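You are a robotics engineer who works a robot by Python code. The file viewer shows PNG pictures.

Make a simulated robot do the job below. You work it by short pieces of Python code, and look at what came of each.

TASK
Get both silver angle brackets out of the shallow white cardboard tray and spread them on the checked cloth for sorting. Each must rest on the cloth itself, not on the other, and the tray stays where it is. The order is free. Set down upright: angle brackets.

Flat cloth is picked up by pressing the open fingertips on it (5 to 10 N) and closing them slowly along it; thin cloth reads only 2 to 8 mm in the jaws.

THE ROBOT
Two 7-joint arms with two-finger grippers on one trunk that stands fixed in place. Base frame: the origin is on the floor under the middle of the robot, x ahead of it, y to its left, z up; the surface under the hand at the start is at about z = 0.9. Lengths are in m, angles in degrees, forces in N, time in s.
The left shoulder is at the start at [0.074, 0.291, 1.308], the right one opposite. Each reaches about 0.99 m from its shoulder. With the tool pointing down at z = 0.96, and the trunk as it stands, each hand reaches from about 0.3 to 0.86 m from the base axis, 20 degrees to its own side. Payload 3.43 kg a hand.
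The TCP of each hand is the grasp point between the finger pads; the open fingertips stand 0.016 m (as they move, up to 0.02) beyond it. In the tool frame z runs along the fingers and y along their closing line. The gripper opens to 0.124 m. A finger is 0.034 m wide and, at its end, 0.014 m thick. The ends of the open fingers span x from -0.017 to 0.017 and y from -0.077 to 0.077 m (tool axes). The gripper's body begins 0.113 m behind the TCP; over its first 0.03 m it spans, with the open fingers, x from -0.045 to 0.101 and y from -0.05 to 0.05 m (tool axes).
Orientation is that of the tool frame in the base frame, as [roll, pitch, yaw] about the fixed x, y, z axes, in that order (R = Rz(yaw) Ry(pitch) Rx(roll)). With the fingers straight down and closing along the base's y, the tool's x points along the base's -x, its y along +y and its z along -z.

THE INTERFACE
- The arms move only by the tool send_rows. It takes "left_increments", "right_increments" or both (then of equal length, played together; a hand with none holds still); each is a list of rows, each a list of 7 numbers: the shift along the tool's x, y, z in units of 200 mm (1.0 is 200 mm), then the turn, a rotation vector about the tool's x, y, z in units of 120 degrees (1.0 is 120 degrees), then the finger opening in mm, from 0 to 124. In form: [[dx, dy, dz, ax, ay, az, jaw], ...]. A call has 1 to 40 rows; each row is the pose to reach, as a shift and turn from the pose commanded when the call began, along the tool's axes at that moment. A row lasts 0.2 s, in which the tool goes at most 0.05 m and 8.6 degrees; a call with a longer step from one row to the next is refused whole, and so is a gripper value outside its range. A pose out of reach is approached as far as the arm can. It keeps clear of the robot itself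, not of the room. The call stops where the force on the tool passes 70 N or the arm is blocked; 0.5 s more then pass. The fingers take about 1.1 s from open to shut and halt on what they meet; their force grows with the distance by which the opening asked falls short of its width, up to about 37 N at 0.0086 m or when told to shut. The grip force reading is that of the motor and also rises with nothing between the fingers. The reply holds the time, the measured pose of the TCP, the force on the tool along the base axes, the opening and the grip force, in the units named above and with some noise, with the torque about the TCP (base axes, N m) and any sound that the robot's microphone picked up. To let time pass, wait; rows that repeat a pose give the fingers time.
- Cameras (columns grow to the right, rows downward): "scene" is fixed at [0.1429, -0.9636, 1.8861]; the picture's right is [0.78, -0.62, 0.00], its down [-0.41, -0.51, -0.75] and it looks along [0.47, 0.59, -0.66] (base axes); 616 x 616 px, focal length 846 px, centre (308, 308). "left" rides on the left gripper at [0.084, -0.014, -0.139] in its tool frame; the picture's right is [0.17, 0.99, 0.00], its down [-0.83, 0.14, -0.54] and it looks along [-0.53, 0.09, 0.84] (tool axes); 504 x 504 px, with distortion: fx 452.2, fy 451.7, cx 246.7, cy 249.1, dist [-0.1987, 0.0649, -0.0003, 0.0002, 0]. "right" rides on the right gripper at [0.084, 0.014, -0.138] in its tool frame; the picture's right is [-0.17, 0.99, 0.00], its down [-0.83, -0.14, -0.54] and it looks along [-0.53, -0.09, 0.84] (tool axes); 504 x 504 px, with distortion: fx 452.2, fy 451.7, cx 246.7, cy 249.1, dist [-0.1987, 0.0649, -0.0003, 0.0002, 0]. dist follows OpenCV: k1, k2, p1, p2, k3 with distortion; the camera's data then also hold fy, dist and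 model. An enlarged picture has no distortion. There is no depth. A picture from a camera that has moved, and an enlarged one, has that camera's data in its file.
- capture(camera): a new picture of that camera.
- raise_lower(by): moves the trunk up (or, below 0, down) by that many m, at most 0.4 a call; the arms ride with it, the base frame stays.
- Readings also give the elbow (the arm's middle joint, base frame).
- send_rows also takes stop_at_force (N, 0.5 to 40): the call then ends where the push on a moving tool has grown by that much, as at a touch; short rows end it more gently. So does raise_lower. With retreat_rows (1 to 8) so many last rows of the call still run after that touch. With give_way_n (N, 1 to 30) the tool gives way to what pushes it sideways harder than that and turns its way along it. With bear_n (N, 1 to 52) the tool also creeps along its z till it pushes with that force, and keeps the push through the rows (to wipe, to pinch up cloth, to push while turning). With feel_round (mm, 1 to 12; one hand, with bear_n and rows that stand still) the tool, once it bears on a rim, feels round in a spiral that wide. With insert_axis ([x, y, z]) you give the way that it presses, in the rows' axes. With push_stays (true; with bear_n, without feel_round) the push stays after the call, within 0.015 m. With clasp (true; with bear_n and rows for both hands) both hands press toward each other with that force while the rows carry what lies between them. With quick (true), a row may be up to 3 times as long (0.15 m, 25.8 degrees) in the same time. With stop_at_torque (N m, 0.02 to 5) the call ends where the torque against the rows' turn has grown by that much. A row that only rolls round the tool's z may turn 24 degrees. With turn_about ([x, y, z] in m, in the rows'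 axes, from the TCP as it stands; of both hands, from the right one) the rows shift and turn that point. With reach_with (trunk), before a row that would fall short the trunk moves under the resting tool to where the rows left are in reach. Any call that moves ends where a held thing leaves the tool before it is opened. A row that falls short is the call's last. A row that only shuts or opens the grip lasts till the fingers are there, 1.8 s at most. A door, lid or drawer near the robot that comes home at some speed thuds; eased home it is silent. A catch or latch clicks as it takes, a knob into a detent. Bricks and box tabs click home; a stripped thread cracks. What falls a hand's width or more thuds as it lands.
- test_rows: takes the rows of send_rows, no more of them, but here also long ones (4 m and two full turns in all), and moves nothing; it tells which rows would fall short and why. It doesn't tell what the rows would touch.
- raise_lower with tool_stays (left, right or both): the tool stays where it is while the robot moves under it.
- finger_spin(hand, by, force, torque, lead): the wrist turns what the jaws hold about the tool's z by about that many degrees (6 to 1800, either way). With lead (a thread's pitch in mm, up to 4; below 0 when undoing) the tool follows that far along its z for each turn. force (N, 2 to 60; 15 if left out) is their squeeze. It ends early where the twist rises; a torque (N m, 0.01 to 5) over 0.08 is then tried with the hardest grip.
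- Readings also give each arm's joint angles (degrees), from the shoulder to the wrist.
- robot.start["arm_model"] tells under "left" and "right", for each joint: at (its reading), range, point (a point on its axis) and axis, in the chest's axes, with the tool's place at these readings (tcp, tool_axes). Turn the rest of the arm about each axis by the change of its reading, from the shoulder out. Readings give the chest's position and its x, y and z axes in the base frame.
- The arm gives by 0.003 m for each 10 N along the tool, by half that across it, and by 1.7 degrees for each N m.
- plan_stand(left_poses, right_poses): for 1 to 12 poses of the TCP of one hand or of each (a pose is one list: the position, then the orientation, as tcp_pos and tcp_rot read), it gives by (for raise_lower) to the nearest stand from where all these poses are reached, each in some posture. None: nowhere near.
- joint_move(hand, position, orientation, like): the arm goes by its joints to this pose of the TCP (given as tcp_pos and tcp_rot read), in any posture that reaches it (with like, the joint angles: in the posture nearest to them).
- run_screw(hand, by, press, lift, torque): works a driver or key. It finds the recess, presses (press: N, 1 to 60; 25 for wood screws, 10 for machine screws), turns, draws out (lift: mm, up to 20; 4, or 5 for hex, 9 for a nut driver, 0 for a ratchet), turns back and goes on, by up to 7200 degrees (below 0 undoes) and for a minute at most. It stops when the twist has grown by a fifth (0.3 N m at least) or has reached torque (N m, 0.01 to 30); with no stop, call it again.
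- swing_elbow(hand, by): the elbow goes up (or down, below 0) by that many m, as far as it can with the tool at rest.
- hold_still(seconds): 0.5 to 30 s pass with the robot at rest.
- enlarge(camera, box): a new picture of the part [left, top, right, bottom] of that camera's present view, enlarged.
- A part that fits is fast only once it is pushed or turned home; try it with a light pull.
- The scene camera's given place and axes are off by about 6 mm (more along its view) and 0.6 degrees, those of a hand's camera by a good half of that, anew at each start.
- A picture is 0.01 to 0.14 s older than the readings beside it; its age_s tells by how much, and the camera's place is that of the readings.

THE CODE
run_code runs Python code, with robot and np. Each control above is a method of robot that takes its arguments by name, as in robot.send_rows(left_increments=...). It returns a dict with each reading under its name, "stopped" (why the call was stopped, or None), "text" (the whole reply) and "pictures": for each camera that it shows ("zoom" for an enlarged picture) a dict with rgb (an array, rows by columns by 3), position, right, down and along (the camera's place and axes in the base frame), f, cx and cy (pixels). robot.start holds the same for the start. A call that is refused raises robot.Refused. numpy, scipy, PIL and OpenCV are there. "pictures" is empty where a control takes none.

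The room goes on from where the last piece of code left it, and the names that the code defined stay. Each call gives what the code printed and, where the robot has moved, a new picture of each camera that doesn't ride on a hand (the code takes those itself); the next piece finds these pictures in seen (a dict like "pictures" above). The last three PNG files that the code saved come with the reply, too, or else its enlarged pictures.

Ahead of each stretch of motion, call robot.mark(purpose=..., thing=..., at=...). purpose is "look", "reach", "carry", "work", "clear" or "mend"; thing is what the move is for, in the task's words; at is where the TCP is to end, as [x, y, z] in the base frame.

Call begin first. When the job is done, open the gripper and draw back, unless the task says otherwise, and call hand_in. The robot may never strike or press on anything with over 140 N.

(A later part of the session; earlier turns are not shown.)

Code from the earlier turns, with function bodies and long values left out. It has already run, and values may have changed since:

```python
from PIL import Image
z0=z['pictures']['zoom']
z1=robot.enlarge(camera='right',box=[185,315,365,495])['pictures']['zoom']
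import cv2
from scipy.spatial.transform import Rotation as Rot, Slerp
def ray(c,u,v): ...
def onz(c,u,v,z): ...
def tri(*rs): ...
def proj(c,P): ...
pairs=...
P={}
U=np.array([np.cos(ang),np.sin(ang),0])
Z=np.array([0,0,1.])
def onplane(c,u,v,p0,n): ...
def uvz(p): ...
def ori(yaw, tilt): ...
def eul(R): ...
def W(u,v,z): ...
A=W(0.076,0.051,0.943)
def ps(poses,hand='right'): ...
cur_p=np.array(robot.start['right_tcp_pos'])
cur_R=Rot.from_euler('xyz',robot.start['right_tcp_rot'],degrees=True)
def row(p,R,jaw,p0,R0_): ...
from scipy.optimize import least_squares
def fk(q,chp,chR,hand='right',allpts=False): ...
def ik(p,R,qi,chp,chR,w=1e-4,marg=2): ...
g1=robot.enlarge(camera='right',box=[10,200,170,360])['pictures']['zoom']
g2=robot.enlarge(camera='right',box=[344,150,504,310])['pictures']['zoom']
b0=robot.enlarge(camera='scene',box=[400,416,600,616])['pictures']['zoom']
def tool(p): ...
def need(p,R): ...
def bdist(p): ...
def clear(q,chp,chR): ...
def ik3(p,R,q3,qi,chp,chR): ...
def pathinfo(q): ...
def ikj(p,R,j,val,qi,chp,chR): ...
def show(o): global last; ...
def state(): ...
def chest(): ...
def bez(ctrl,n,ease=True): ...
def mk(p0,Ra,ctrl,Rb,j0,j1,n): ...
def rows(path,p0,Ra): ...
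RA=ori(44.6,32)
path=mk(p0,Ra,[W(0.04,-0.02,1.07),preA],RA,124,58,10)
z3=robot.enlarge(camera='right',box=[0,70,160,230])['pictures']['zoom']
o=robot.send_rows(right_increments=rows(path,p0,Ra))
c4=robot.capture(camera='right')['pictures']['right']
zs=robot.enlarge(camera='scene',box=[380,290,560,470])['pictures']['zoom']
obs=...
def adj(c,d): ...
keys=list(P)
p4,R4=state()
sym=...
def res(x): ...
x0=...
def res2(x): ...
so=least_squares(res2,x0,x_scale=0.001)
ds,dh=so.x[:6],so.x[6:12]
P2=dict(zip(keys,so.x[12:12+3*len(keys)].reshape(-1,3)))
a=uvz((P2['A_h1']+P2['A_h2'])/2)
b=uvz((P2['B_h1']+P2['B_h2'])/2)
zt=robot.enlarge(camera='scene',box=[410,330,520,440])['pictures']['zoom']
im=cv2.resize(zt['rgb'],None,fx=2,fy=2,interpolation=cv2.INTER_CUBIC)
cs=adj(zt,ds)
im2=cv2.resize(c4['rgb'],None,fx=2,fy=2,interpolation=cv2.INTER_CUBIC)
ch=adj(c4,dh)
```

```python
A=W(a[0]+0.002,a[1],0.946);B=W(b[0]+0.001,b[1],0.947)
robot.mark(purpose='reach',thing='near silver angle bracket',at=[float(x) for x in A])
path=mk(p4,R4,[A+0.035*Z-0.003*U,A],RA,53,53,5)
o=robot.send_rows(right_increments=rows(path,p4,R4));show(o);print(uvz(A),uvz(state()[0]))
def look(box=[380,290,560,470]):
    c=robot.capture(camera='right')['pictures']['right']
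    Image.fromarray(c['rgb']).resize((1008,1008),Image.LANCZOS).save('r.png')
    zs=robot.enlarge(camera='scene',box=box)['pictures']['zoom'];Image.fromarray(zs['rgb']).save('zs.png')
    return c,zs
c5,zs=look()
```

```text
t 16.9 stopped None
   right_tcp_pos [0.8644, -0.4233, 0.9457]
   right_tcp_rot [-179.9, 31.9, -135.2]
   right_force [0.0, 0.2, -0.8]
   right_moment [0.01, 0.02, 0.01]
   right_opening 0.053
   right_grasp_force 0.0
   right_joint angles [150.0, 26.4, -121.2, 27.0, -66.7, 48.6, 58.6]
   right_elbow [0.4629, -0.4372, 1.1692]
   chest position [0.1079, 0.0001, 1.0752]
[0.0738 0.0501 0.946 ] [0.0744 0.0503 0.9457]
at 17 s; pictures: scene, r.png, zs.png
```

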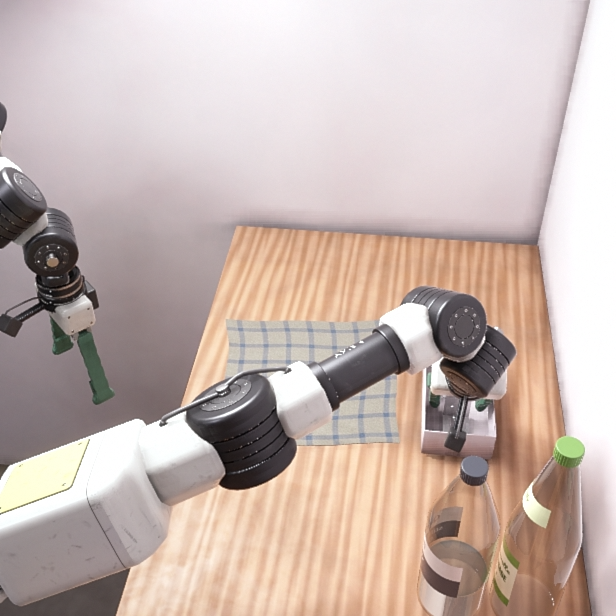

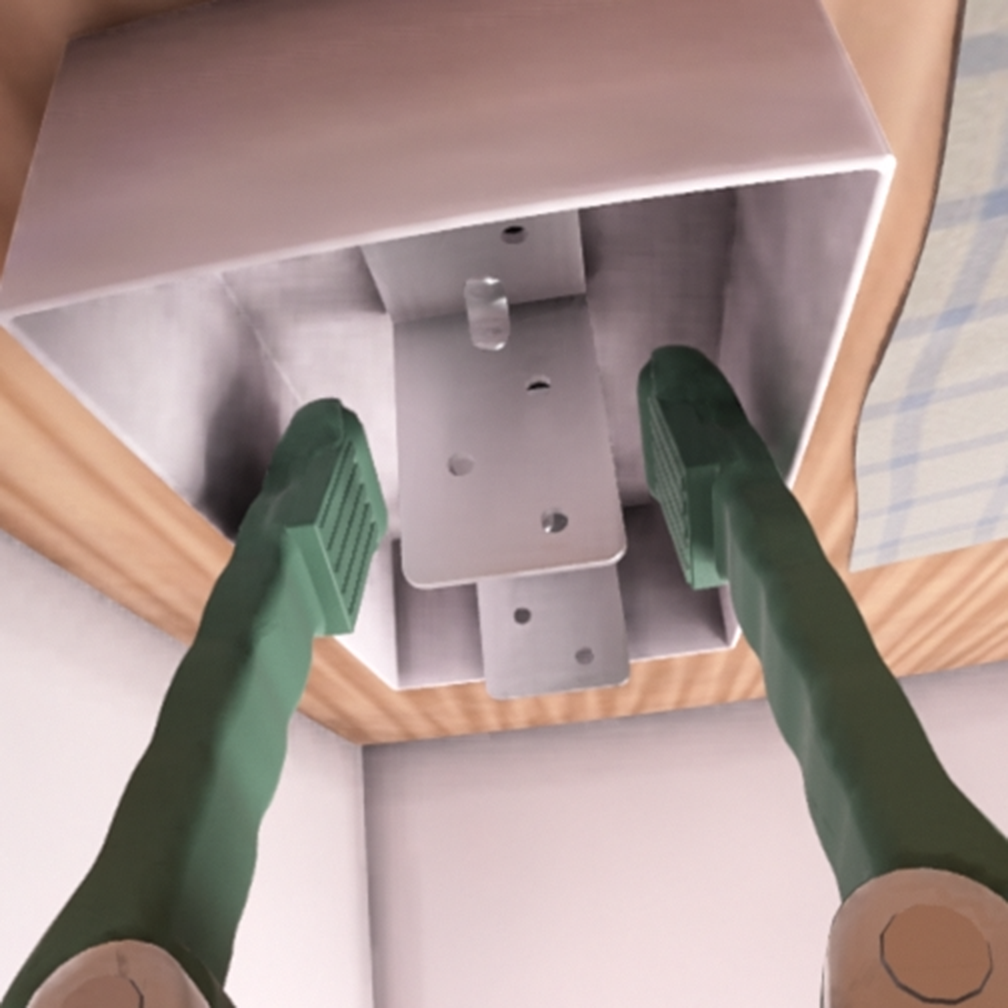

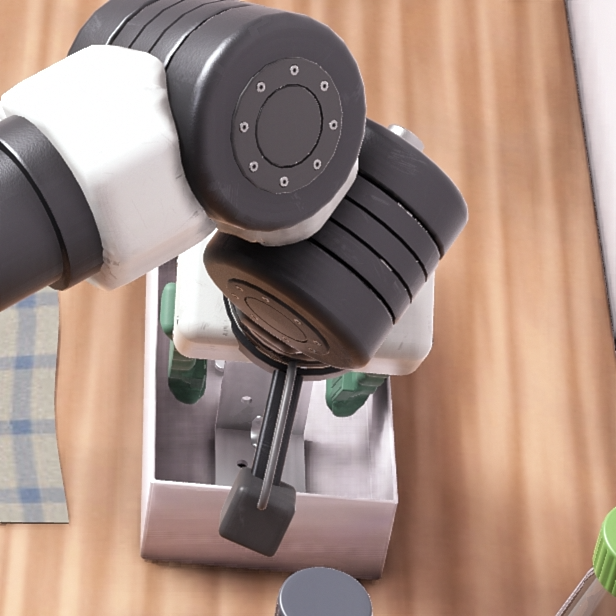

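```python
for k in ('A_h1','A_h2','A_h3','B_h1','B_h2'): print(k,2*proj(adj(c5,dh),P2[k]))
assert np.linalg.norm(2*proj(adj(c5,dh),P2['A_h1'])-[554,520])<15
o=robot.send_rows(right_increments=[[0,0,0,0,0,0,30]]);show(o)
gA=state()
c6=robot.capture(camera='right')['pictures']['right'];Image.fromarray(c6['rgb']).resize((1008,1008),Image.LANCZOS).save('r0.png')
if 0.034<o['right_opening']<0.044 and o['right_grasp_force']>12:
    PA=W(0.168,-0.243,0.946)
    robot.mark(purpose='carry',thing='near silver angle bracket',at=[float(x) for x in PA])
    p0,Ra=state()
    path=mk(p0,Ra,[p0+0.07*Z],Ra,30,30,5)
    o=robot.send_rows(right_increments=rows(path,p0,Ra));show(o)
c7,zs=look()
```

```text
A_h1 [554.5893 517.8762]
A_h2 [460.7254 462.9494]
A_h3 [538.5176 384.3091]
B_h1 [585.9031 655.5504]
B_h2 [523.0211 614.884 ]
t 17.7 stopped None
   right_tcp_pos [0.8644, -0.4235, 0.9459]
   right_tcp_rot [-179.8, 31.9, -135.2]
   right_force [-0.2, -0.4, 0.1]
   right_moment [0.01, 0.02, 0.02]
   right_opening 0.0399
   right_grasp_force 30.0
   right_joint angles [150.0, 26.4, -121.3, 27.0, -66.6, 48.7, 58.6]
   right_elbow [0.4629, -0.4372, 1.1692]
   chest position [0.1078, 0.0001, 1.0753]
t 19.2 stopped None
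   right_tcp_pos [0.8635, -0.4235, 1.0155]
   right_tcp_rot [-179.9, 31.9, -135.2]
   right_force [-0.3, -0.1, -0.3]
   right_moment [-0.03, 0.0, 0.0]
   right_opening 0.0399
   right_grasp_force 30.3
   right_joint angles [155.8, 21.0, -140.6, 22.4, -58.4, 67.1, 67.9]
   right_elbow [0.4621, -0.4072, 1.1995]
   chest position [0.1079, 0.0001, 1.0752]
at 19 s; pictures: scene, r0.png, r.png, zs.png
```

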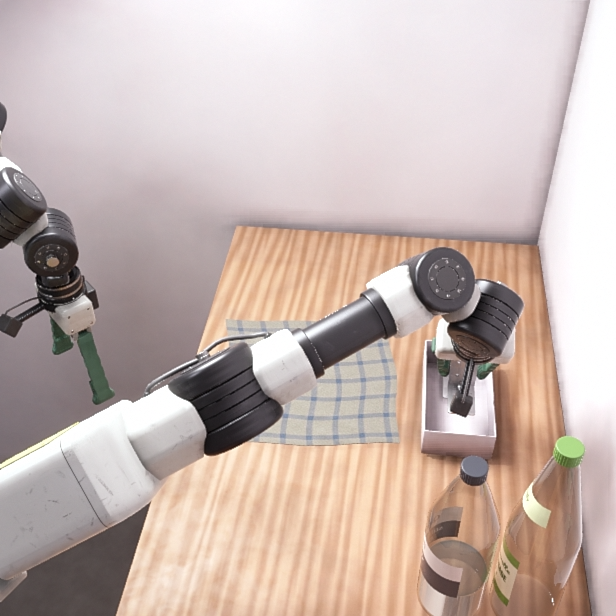

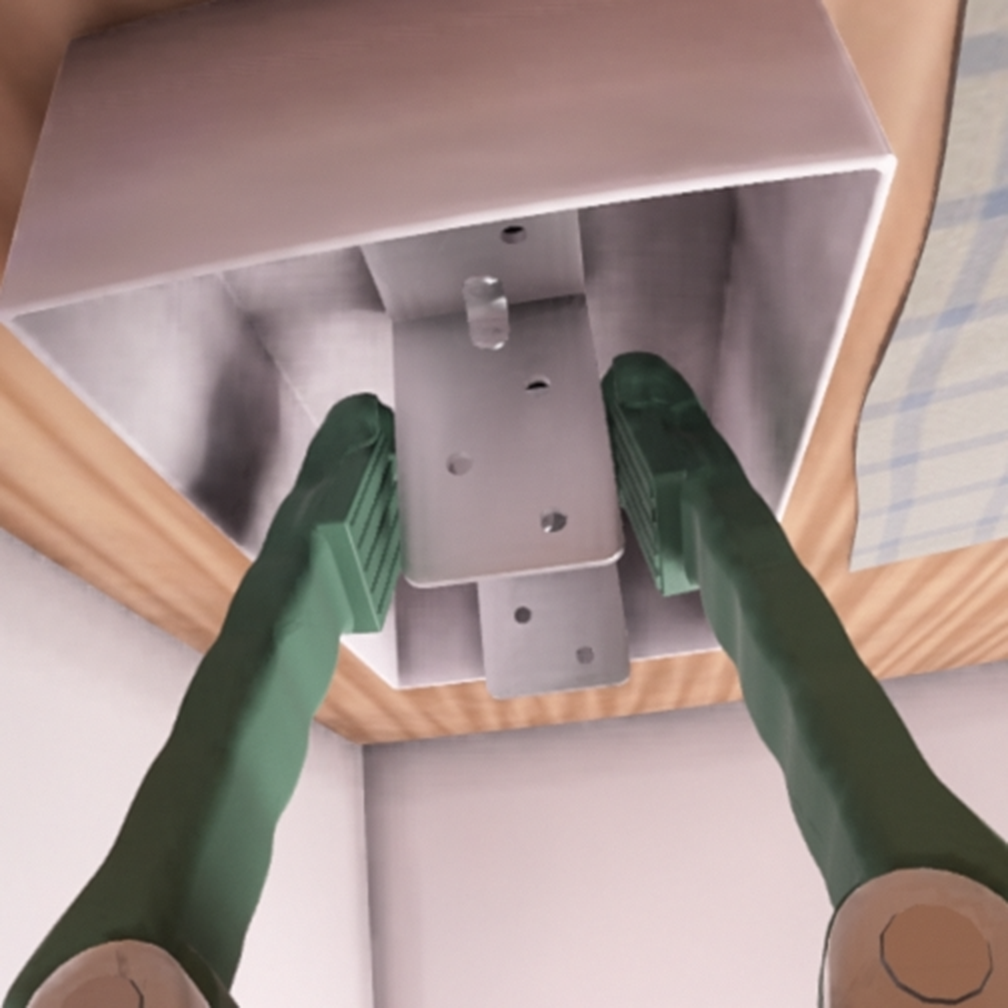

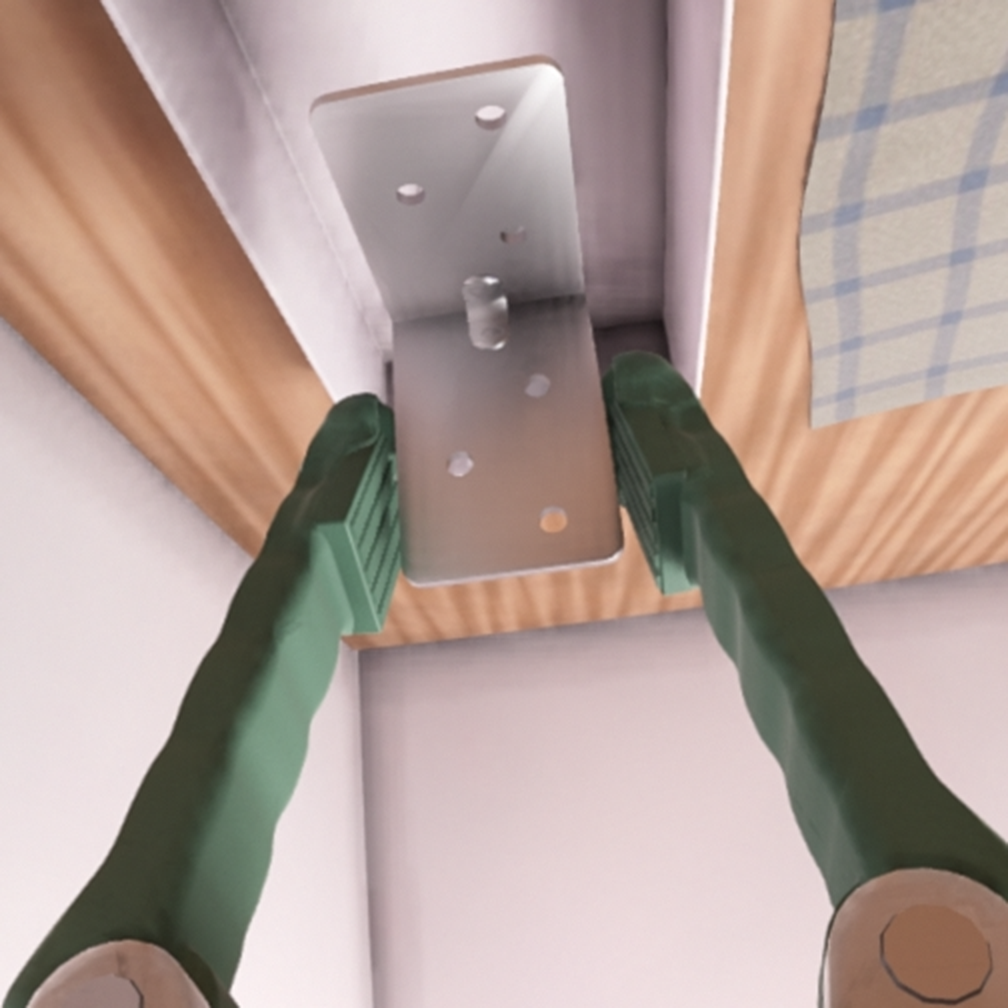

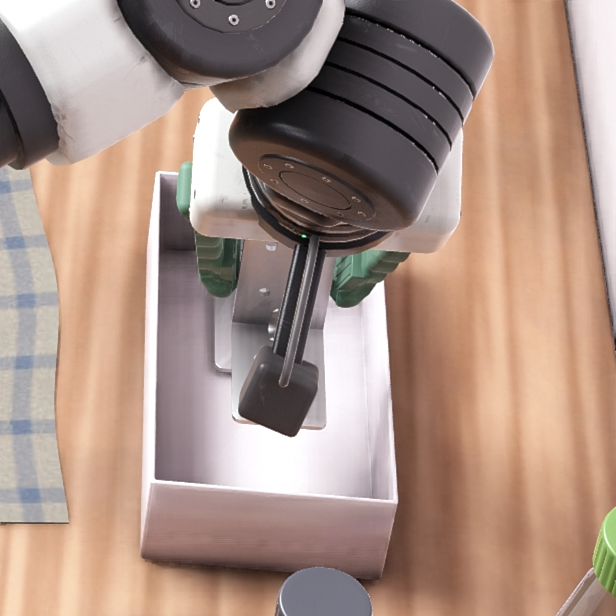

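```python
p0,Ra=state()
PA=W(0.165,-0.243,0.946)
robot.mark(purpose='carry',thing='near silver angle bracket',at=[float(x) for x in PA])
path=mk(p0,Ra,[W(0.11,-0.08,1.02),W(0.165,-0.243,1.03),PA+0.013*Z],gA[1],30,30,13)
print(np.array([uvz(p) for p,_,_ in path]))
rw=rows(path,p0,Ra);t=robot.test_rows(right_increments=rw)['text'];print(t)
assert 'every row' in t
o=robot.send_rows(right_increments=rw);show(o)
p0,Ra=state()
path=[(p0+(PA-0.005*Z-p0)*k/6,gA[1],30) for k in range(1,7)]
o=robot.send_rows(right_increments=rows(path,p0,Ra),stop_at_force=2.5);show(o)
c8,zs=look([210,280,410,480])
```

```text
[[ 0.0763  0.0402  1.0158]
 [ 0.081   0.0238  1.0164]
 [ 0.0876  0.0013  1.0172]
 [ 0.0958 -0.0263  1.0181]
 [ 0.1054 -0.0579  1.0186]
 [ 0.116  -0.0918  1.0185]
 [ 0.1269 -0.1265  1.0171]
 [ 0.1377 -0.1602  1.0138]
 [ 0.1478 -0.1909  1.0076]
 [ 0.1562 -0.2167  0.9978]
 [ 0.1621 -0.2343  0.9838]
 [ 0.1646 -0.2418  0.9689]
 [ 0.165  -0.243   0.959 ]]
every row is in reach
t 22.2 stopped None
   right_tcp_pos [0.7219, -0.1518, 0.9588]
   right_tcp_rot [-179.6, 31.8, -135.1]
   right_force [0.6, -0.2, -0.8]
   right_moment [0.01, -0.03, -0.02]
   right_opening 0.0399
   right_grasp_force 30.0
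   right_joint angles [151.6, 35.2, -92.8, 95.2, -67.4, 8.6, 110.8]
   right_elbow [0.4326, -0.4859, 1.1825]
   chest position [0.108, -0.0, 1.075]
t 24.2 stopped stopped in row 6 (right hand): the force on the tool changed by as much as was asked; the commanded pose now lies on the row's line, as far along as the tool got
   right_tcp_pos [0.7248, -0.1496, 0.9414]
   right_tcp_rot [-179.6, 31.7, -135.1]
   right_force [-0.3, 0.1, -0.5]
   right_moment [0.02, -0.02, 0.01]
   right_opening 0.0399
   right_grasp_force 30.9
   right_joint angles [149.9, 35.3, -92.9, 95.7, -66.6, 7.1, 110.6]
   right_elbow [0.4349, -0.4854, 1.1743]
   chest position [0.1078, 0.0001, 1.075]
at 24 s; pictures: scene, r.png, zs.png
```

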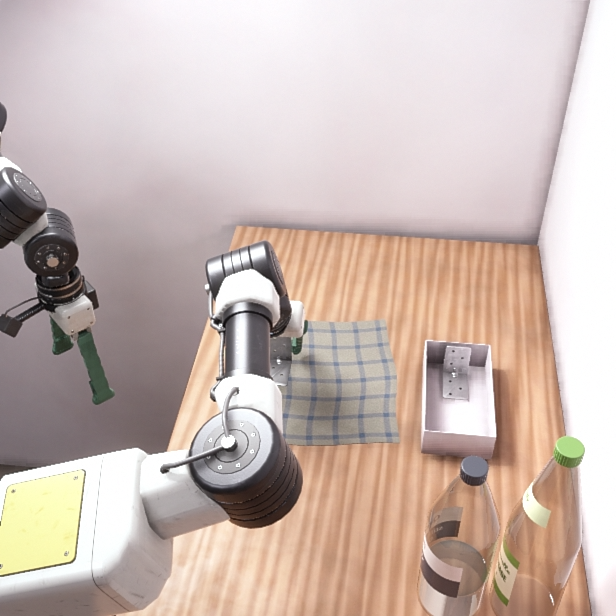

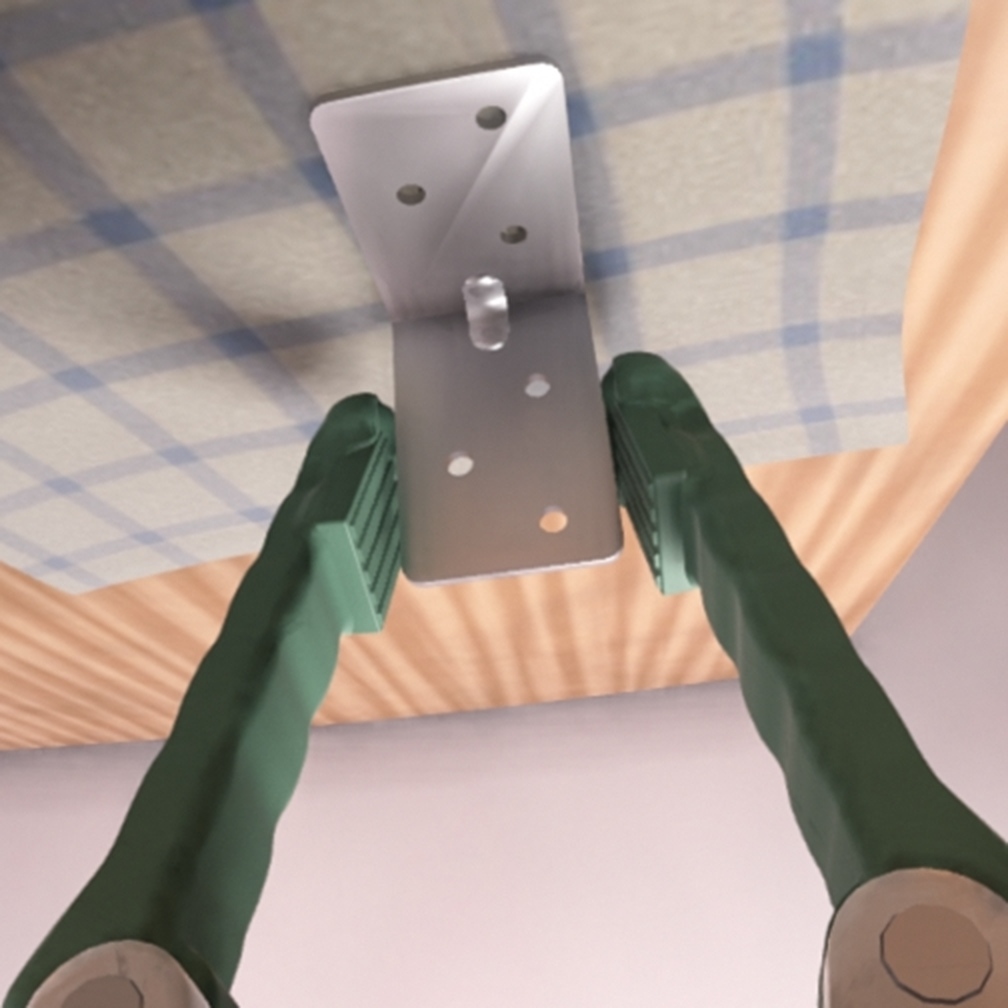

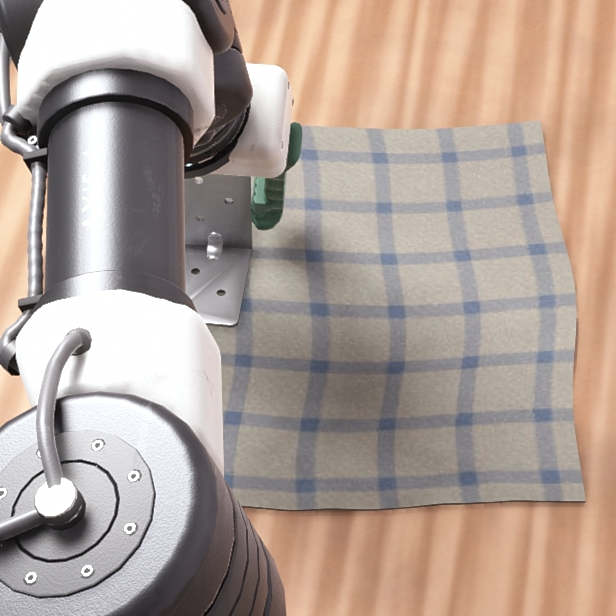

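```python
p0,Ra=state();RB=ori(44.6,40)
up=p0+0.06*Z
path1=[(p0,Ra,56)]+mk(p0,Ra,[up],Ra,56,56,4)
preB=W(b[0]-0.022,b[1],1.0)
path2=mk(up,Ra,[W(0.16,-0.2,1.03),W(0.14,0.02,1.03),preB],RB,56,53,12)
t=robot.test_rows(right_increments=rows(path1+path2+[(B,RB,53),(B+0.03*Z-0.008*U,RB,53),(B+0.07*Z-0.03*U,RB,53),(W(0.165,-0.13,1.0),RB,53)],p0,Ra))['text'];print(t)
assert 'every row' in t
robot.mark(purpose='clear',thing='near silver angle bracket',at=[float(x) for x in up])
o=robot.send_rows(right_increments=rows(path1,p0,Ra));show(o)
assert o['stopped'] is None
p0,Ra=state()
robot.mark(purpose='reach',thing='far silver angle bracket',at=[float(x) for x in B])
path2=mk(p0,Ra,[W(0.16,-0.2,1.03),W(0.14,0.02,1.03),preB],RB,53,53,12)
o=robot.send_rows(right_increments=rows(path2,p0,Ra));show(o);print(uvz(preB),uvz(state()[0]))
c9,zs=look([230,250,530,550])
for k in ('B_h1','B_h2','B_h3'): print(k,2*proj(adj(c9,dh),P2[k]))
```

```text
every row is in reach
t 26.1 stopped None
   right_tcp_pos [0.7246, -0.1507, 1.0029]
   right_tcp_rot [-179.6, 31.7, -135.1]
   right_force [-0.4, -0.3, 0.1]
   right_moment [0.05, -0.01, 0.02]
   right_opening 0.0555
   right_grasp_force 0.1
   right_joint angles [154.6, 33.5, -90.3, 91.3, -71.8, 12.0, 109.6]
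   right_elbow [0.4268, -0.4756, 1.2045]
   chest position [0.108, 0.0001, 1.075]
t 28.9 stopped None
   right_tcp_pos [0.9128, -0.3731, 0.9985]
   right_tcp_rot [179.4, 40.1, -135.5]
   right_force [-0.3, -0.1, -0.1]
   right_moment [0.02, -0.01, -0.01]
   right_opening 0.0525
   right_grasp_force 0.1
   right_joint angles [149.7, 19.1, -131.3, 18.1, -48.0, 63.2, 76.3]
   right_elbow [0.4821, -0.392, 1.1679]
   chest position [0.1079, 0.0002, 1.0737]
[0.1438 0.049  1.    ] [0.1441 0.0485 0.9985]
B_h1 [531.6436 327.9789]
B_h2 [455.1128 286.508 ]
B_h3 [516.1122 222.5858]
at 29 s; pictures: scene, r.png, zs.png
```

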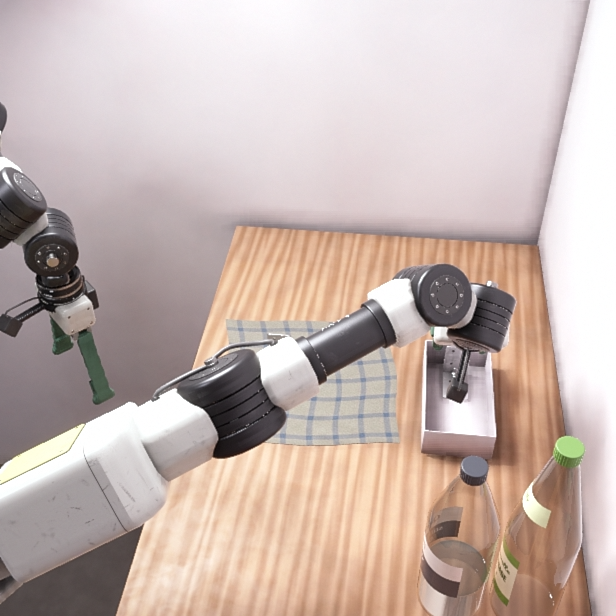

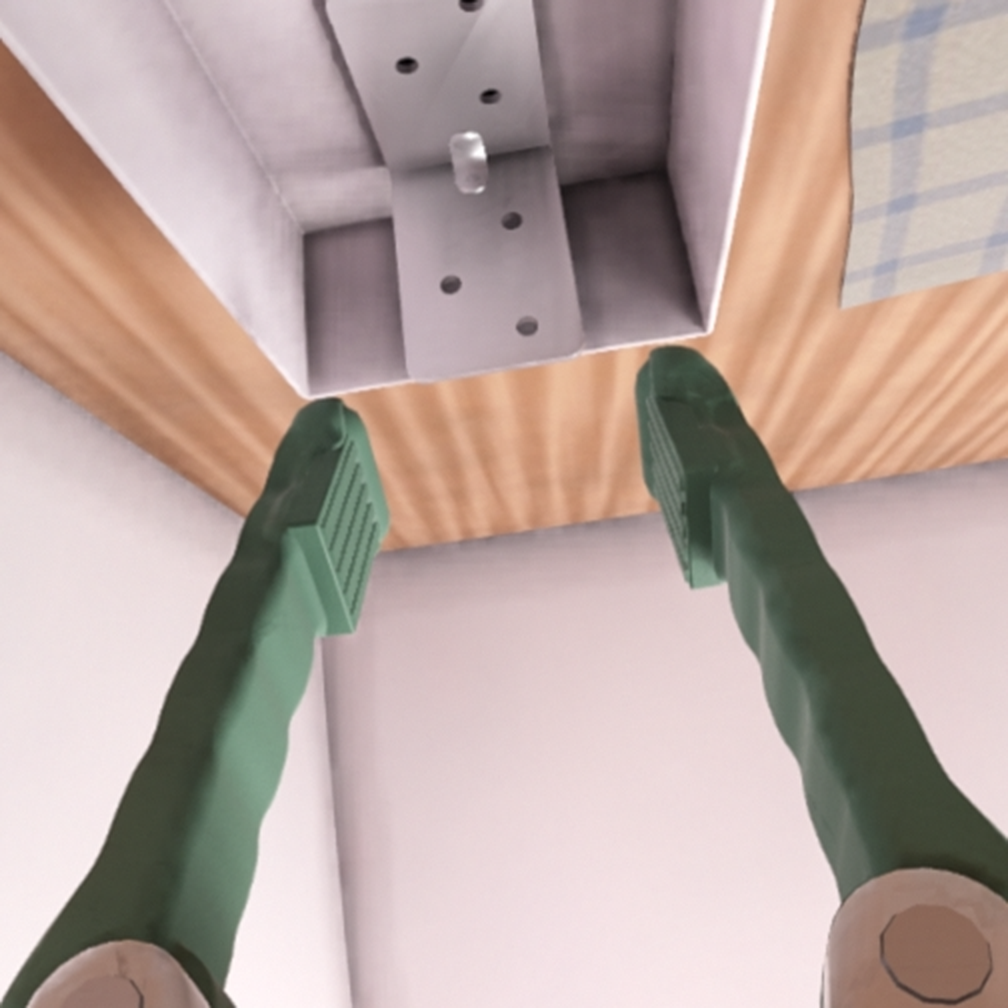

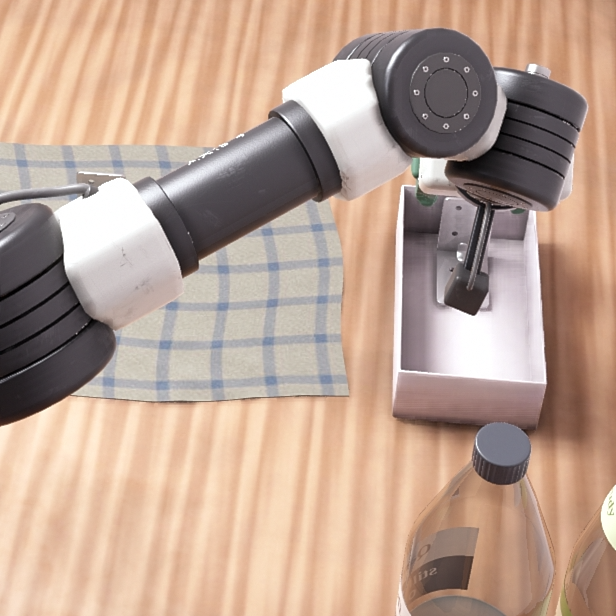

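```python
print(uvz(P2['rimFR']),uvz(P2['rimFL']),uvz(P2['rimNL']))
p0,Ra=state()
B=W(0.160,0.050,0.947)
robot.mark(purpose='reach',thing='far silver angle bracket',at=[float(x) for x in B])
path=mk(p0,Ra,[B+0.028*Z-0.005*U,B],RB,53,53,5)
o=robot.send_rows(right_increments=rows(path,p0,Ra));show(o);print(uvz(B),uvz(state()[0]))
c10,zs=look()
for k in ('B_h1','B_h2','B_h3'): print(k,2*proj(adj(c10,dh),P2[k]))
```

```text
[0.1912 0.1002 0.9535] [ 0.1903 -0.0025  0.9529] [-0.0028 -0.0006  0.9527]
t 30.1 stopped None
   right_tcp_pos [0.9245, -0.3645, 0.9459]
   right_tcp_rot [179.9, 40.3, -135.8]
   right_force [-0.6, -1.0, 0.4]
   right_moment [0.01, -0.02, 0.02]
   right_opening 0.0525
   right_grasp_force 0.0
   right_joint angles [144.9, 19.1, -124.6, 18.0, -49.0, 56.4, 73.0]
   right_elbow [0.4873, -0.3921, 1.1393]
   chest position [0.1078, 0.0001, 1.0737]
[0.16  0.05  0.947] [0.1584 0.0506 0.9459]
B_h1 [567.2175 535.3331]
B_h2 [475.8678 478.2206]
B_h3 [548.1597 397.4257]
at 30 s; pictures: scene, r.png, zs.png
```

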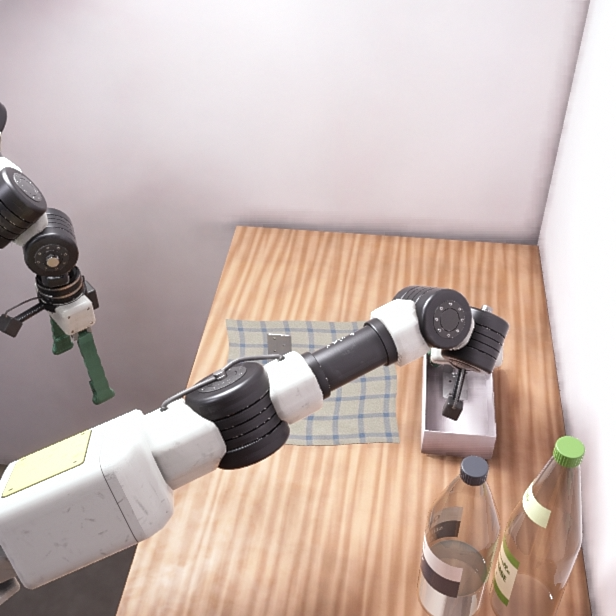

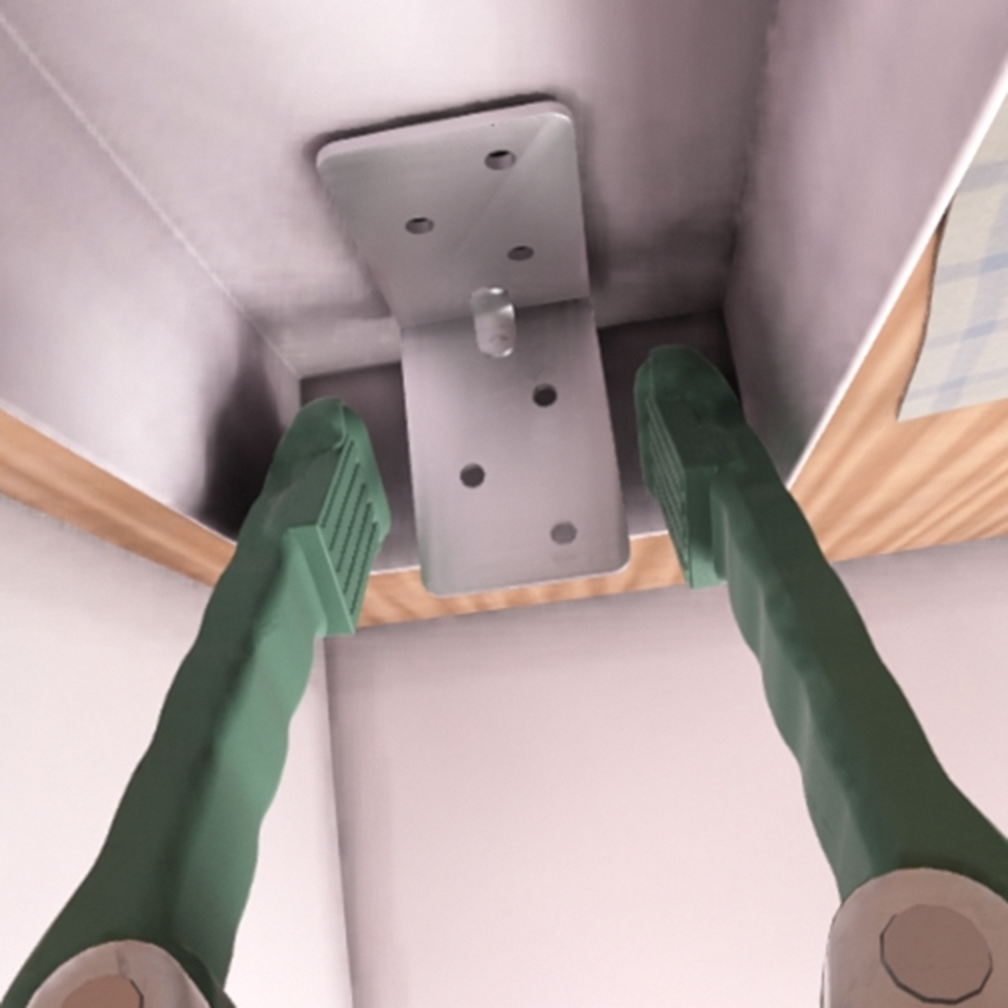

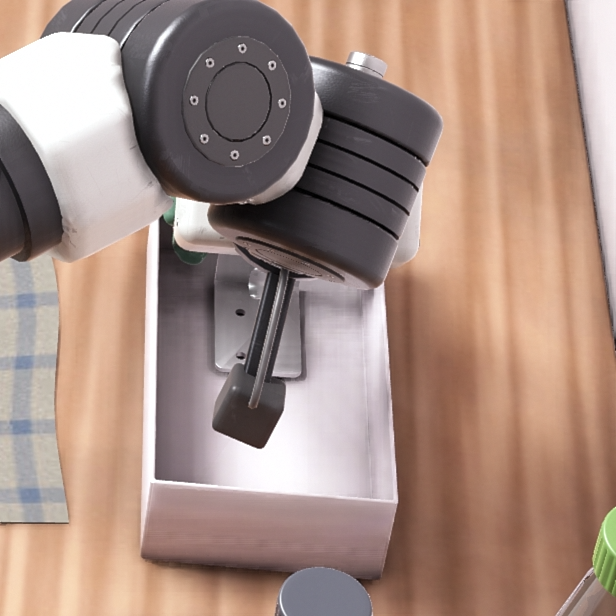

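```python
o=robot.send_rows(right_increments=[[0,0,0,0,0,0,30]]);show(o)
gB=state()
c11=robot.capture(camera='right')['pictures']['right'];Image.fromarray(c11['rgb']).resize((1008,1008),Image.LANCZOS).save('r0.png')
if 0.034<o['right_opening']<0.044 and o['right_grasp_force']>12:
    PB=W(0.168,-0.130,0.9415)
    robot.mark(purpose='carry',thing='far silver angle bracket',at=[float(x) for x in PB])
    p0,Ra=state()
    path=mk(p0,Ra,[p0+0.03*Z-0.005*U,p0+0.072*Z-0.025*U],Ra,30,30,5)
    o=robot.send_rows(right_increments=rows(path,p0,Ra));show(o)
c12,zs=look()
```

```text
t 30.9 stopped None
   right_tcp_pos [0.9248, -0.3643, 0.9461]
   right_tcp_rot [179.9, 40.3, -135.8]
   right_force [0.2, 0.0, 0.0]
   right_moment [-0.03, -0.01, 0.01]
   right_opening 0.0399
   right_grasp_force 33.0
   right_joint angles [144.9, 19.1, -124.6, 18.0, -48.9, 56.4, 73.0]
   right_elbow [0.4873, -0.3921, 1.1393]
   chest position [0.1078, 0.0002, 1.0737]
t 32.4 stopped None
   right_tcp_pos [0.9068, -0.3818, 1.0194]
   right_tcp_rot [179.9, 40.3, -135.8]
   right_force [1.3, -0.6, 0.0]
   right_moment [0.01, -0.01, 0.0]
   right_opening 0.0399
   right_grasp_force 33.1
   right_joint angles [152.0, 19.8, -132.1, 19.2, -49.3, 63.6, 76.0]
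   right_elbow [0.4722, -0.3987, 1.181]
   chest position [0.1079, 0.0001, 1.0737]
at 32 s; pictures: scene, r0.png, r.png, zs.png
```

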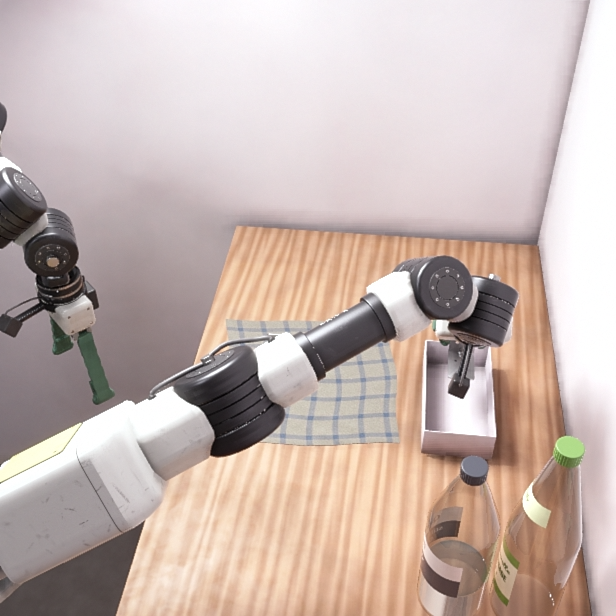

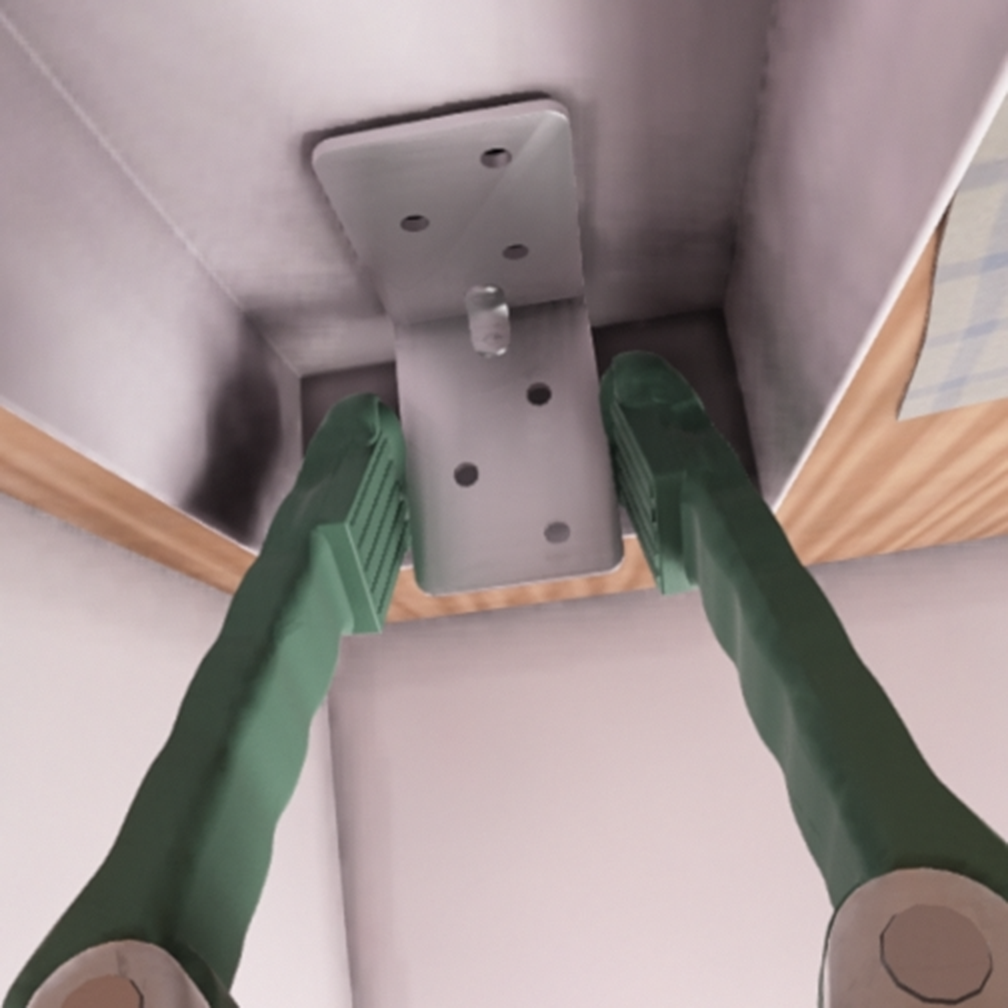

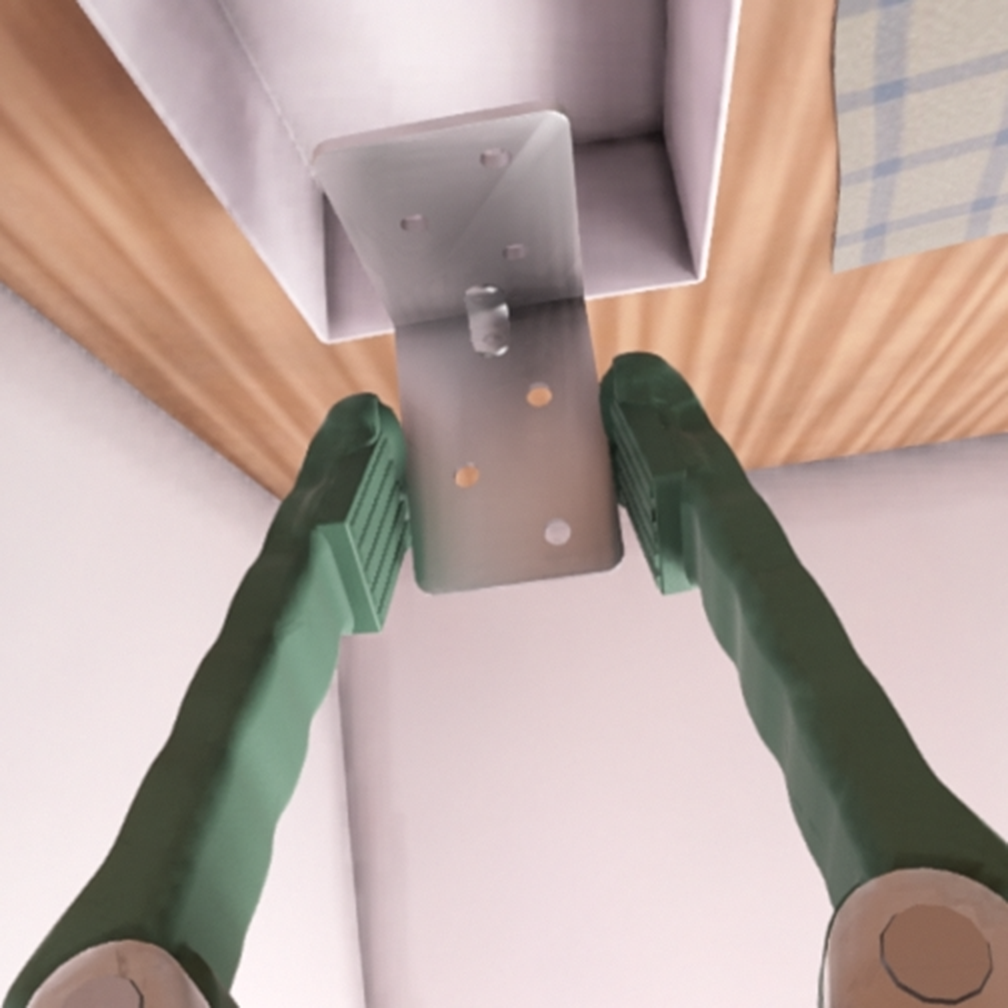

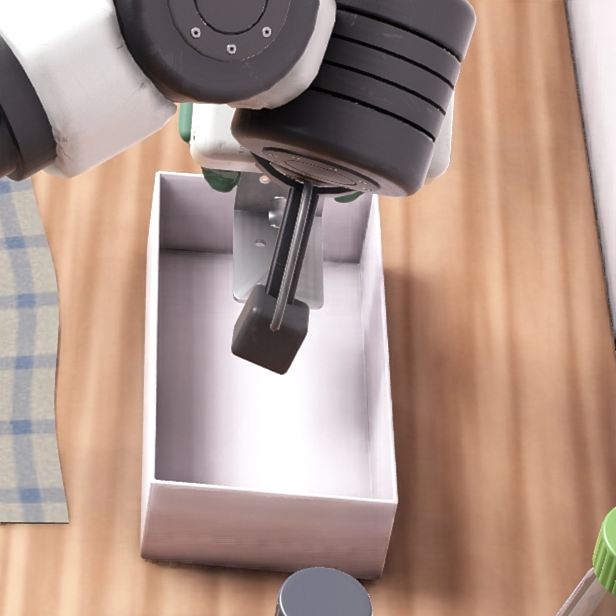

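```python
p0,Ra=state()
PB=W(0.163,-0.120,0.9415)
robot.mark(purpose='carry',thing='far silver angle bracket',at=[float(x) for x in PB])
path=mk(p0,Ra,[W(0.145,-0.05,1.025),W(0.163,-0.12,1.03),PB+0.010*Z],gB[1],30,30,10)
print(np.array([uvz(p) for p,_,_ in path]))
rw=rows(path,p0,Ra);t=robot.test_rows(right_increments=rw)['text'];print(t)
assert 'every row' in t
o=robot.send_rows(right_increments=rw);show(o)
p0,Ra=state();tg=np.array([p0[0],p0[1],0.938])
path=[(p0+(tg-p0)*k/5,gB[1],30) for k in range(1,6)]
o=robot.send_rows(right_increments=rows(path,p0,Ra),stop_at_force=2.5);show(o)
c13,zs=look([210,280,410,480])
```

```text
[[ 0.1348  0.0413  1.0199]
 [ 0.1368  0.0247  1.0208]
 [ 0.14    0.0017  1.0218]
 [ 0.1442 -0.0257  1.0221]
 [ 0.1493 -0.0554  1.0202]
 [ 0.1549 -0.0841  1.0131]
 [ 0.1597 -0.1063  0.9975]
 [ 0.1622 -0.1168  0.9773]
 [ 0.1629 -0.1196  0.9608]
 [ 0.163  -0.12    0.9515]]
every row is in reach
t 34.9 stopped None
   right_tcp_pos [0.8084, -0.2392, 0.9497]
   right_tcp_rot [-179.6, 40.1, -135.4]
   right_force [0.1, 0.3, 0.3]
   right_moment [-0.01, -0.01, 0.0]
   right_opening 0.0399
   right_grasp_force 33.4
   right_joint angles [142.8, 41.6, -86.5, 80.6, -63.0, 9.4, 90.0]
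   right_elbow [0.4232, -0.5262, 1.1292]
   chest position [0.1084, 0.0009, 1.074]
t 36.5 stopped stopped in row 5 (right hand): the force on the tool changed by as much as was asked; the commanded pose now lies on the row's line, as far along as the tool got
   right_tcp_pos [0.8088, -0.2392, 0.9433]
   right_tcp_rot [179.7, 40.1, -135.6]
   right_force [0.1, 0.0, -0.1]
   right_moment [-0.04, -0.02, -0.03]
   right_opening 0.0399
   right_grasp_force 33.3
   right_joint angles [142.0, 41.5, -86.4, 80.1, -62.7, 9.5, 89.7]
   right_elbow [0.4253, -0.5213, 1.1271]
   chest position [0.1079, 0.0008, 1.0741]
at 36 s; pictures: scene, r.png, zs.png
```

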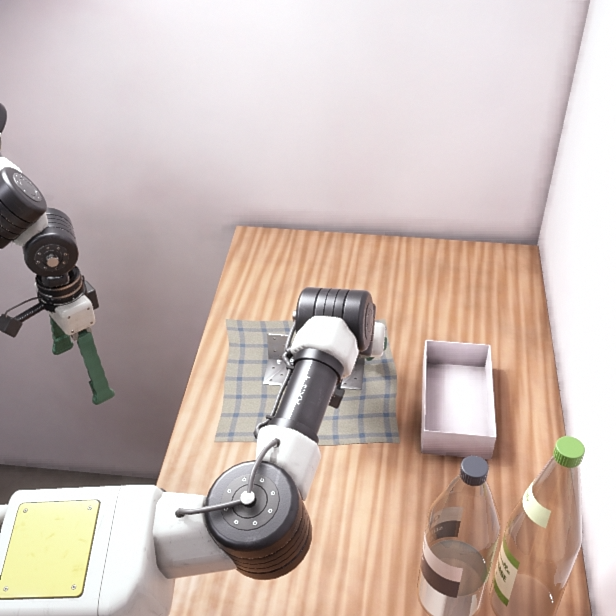

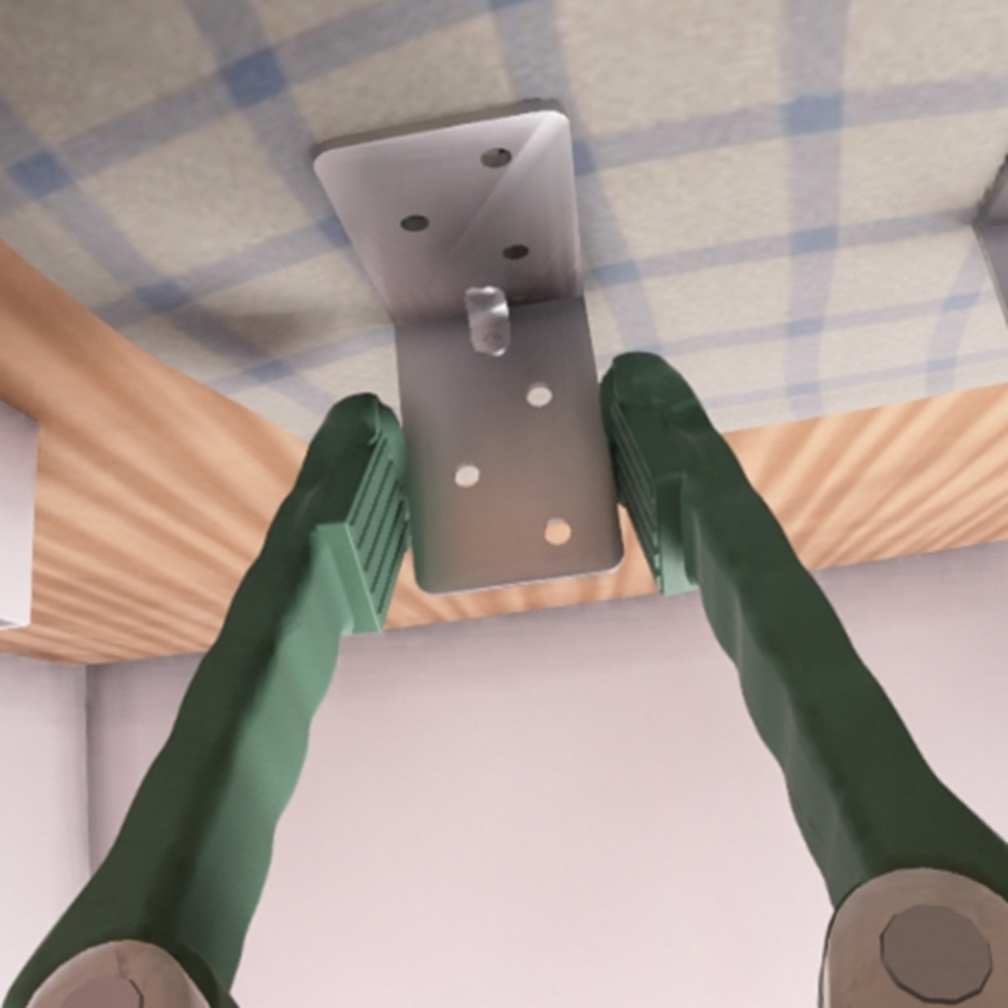

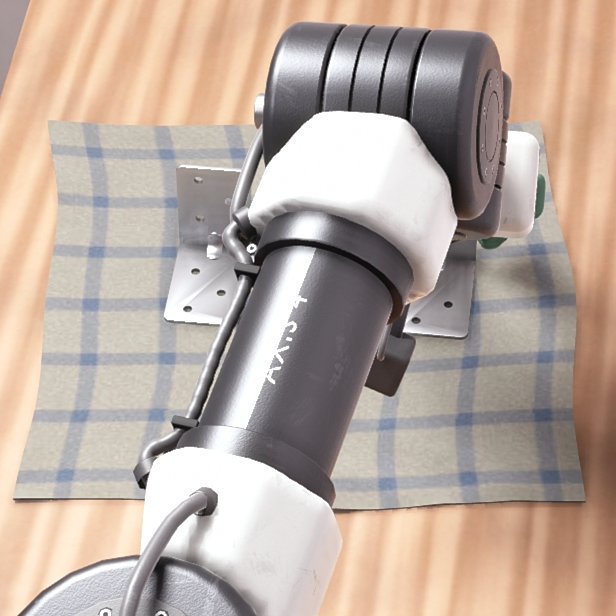

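```python
p0,Ra=state();end=W(0.07,-0.16,1.07)
path=[(p0,Ra,58)]+mk(p0,Ra,[p0+0.09*Z-0.025*U,end],Ra,58,100,8)
rw=rows(path,p0,Ra);t=robot.test_rows(right_increments=rw)['text'];print(t);print(np.array([uvz(p) for p,_,_ in path]))
assert 'every row' in t
robot.mark(purpose='clear',thing='far silver angle bracket',at=[float(x) for x in end])
o=robot.send_rows(right_increments=rw);show(o)
c14,zs=look([210,230,510,530])
zf=robot.enlarge(camera='scene',box=[400,416,600,616])['pictures']['zoom']
Image.fromarray(np.hstack([b0['rgb'],zf['rgb']])).save('cmp.png')
```

```text
every row is in reach
[[ 0.164  -0.1198  0.9433]
 [ 0.1612 -0.12    0.953 ]
 [ 0.1548 -0.1209  0.9709]
 [ 0.1442 -0.1238  0.9943]
 [ 0.1289 -0.1295  1.0188]
 [ 0.1105 -0.138   1.0403]
 [ 0.0922 -0.1475  1.056 ]
 [ 0.0779 -0.1555  1.0656]
 [ 0.07   -0.16    1.07  ]]
t 39.3 stopped None
   right_tcp_pos [0.714, -0.2753, 1.071]
   right_tcp_rot [179.7, 40.1, -136.1]
   right_force [-0.1, -0.5, -0.6]
   right_moment [-0.01, 0.0, -0.02]
   right_opening 0.1008
   right_grasp_force 0.1
   right_joint angles [154.4, 50.1, -79.8, 92.5, -77.0, 15.7, 97.8]
   right_elbow [0.3643, -0.5643, 1.1804]
   chest position [0.1085, 0.0002, 1.0732]
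at 39 s; pictures: scene, r.png, zs.png, cmp.png
```

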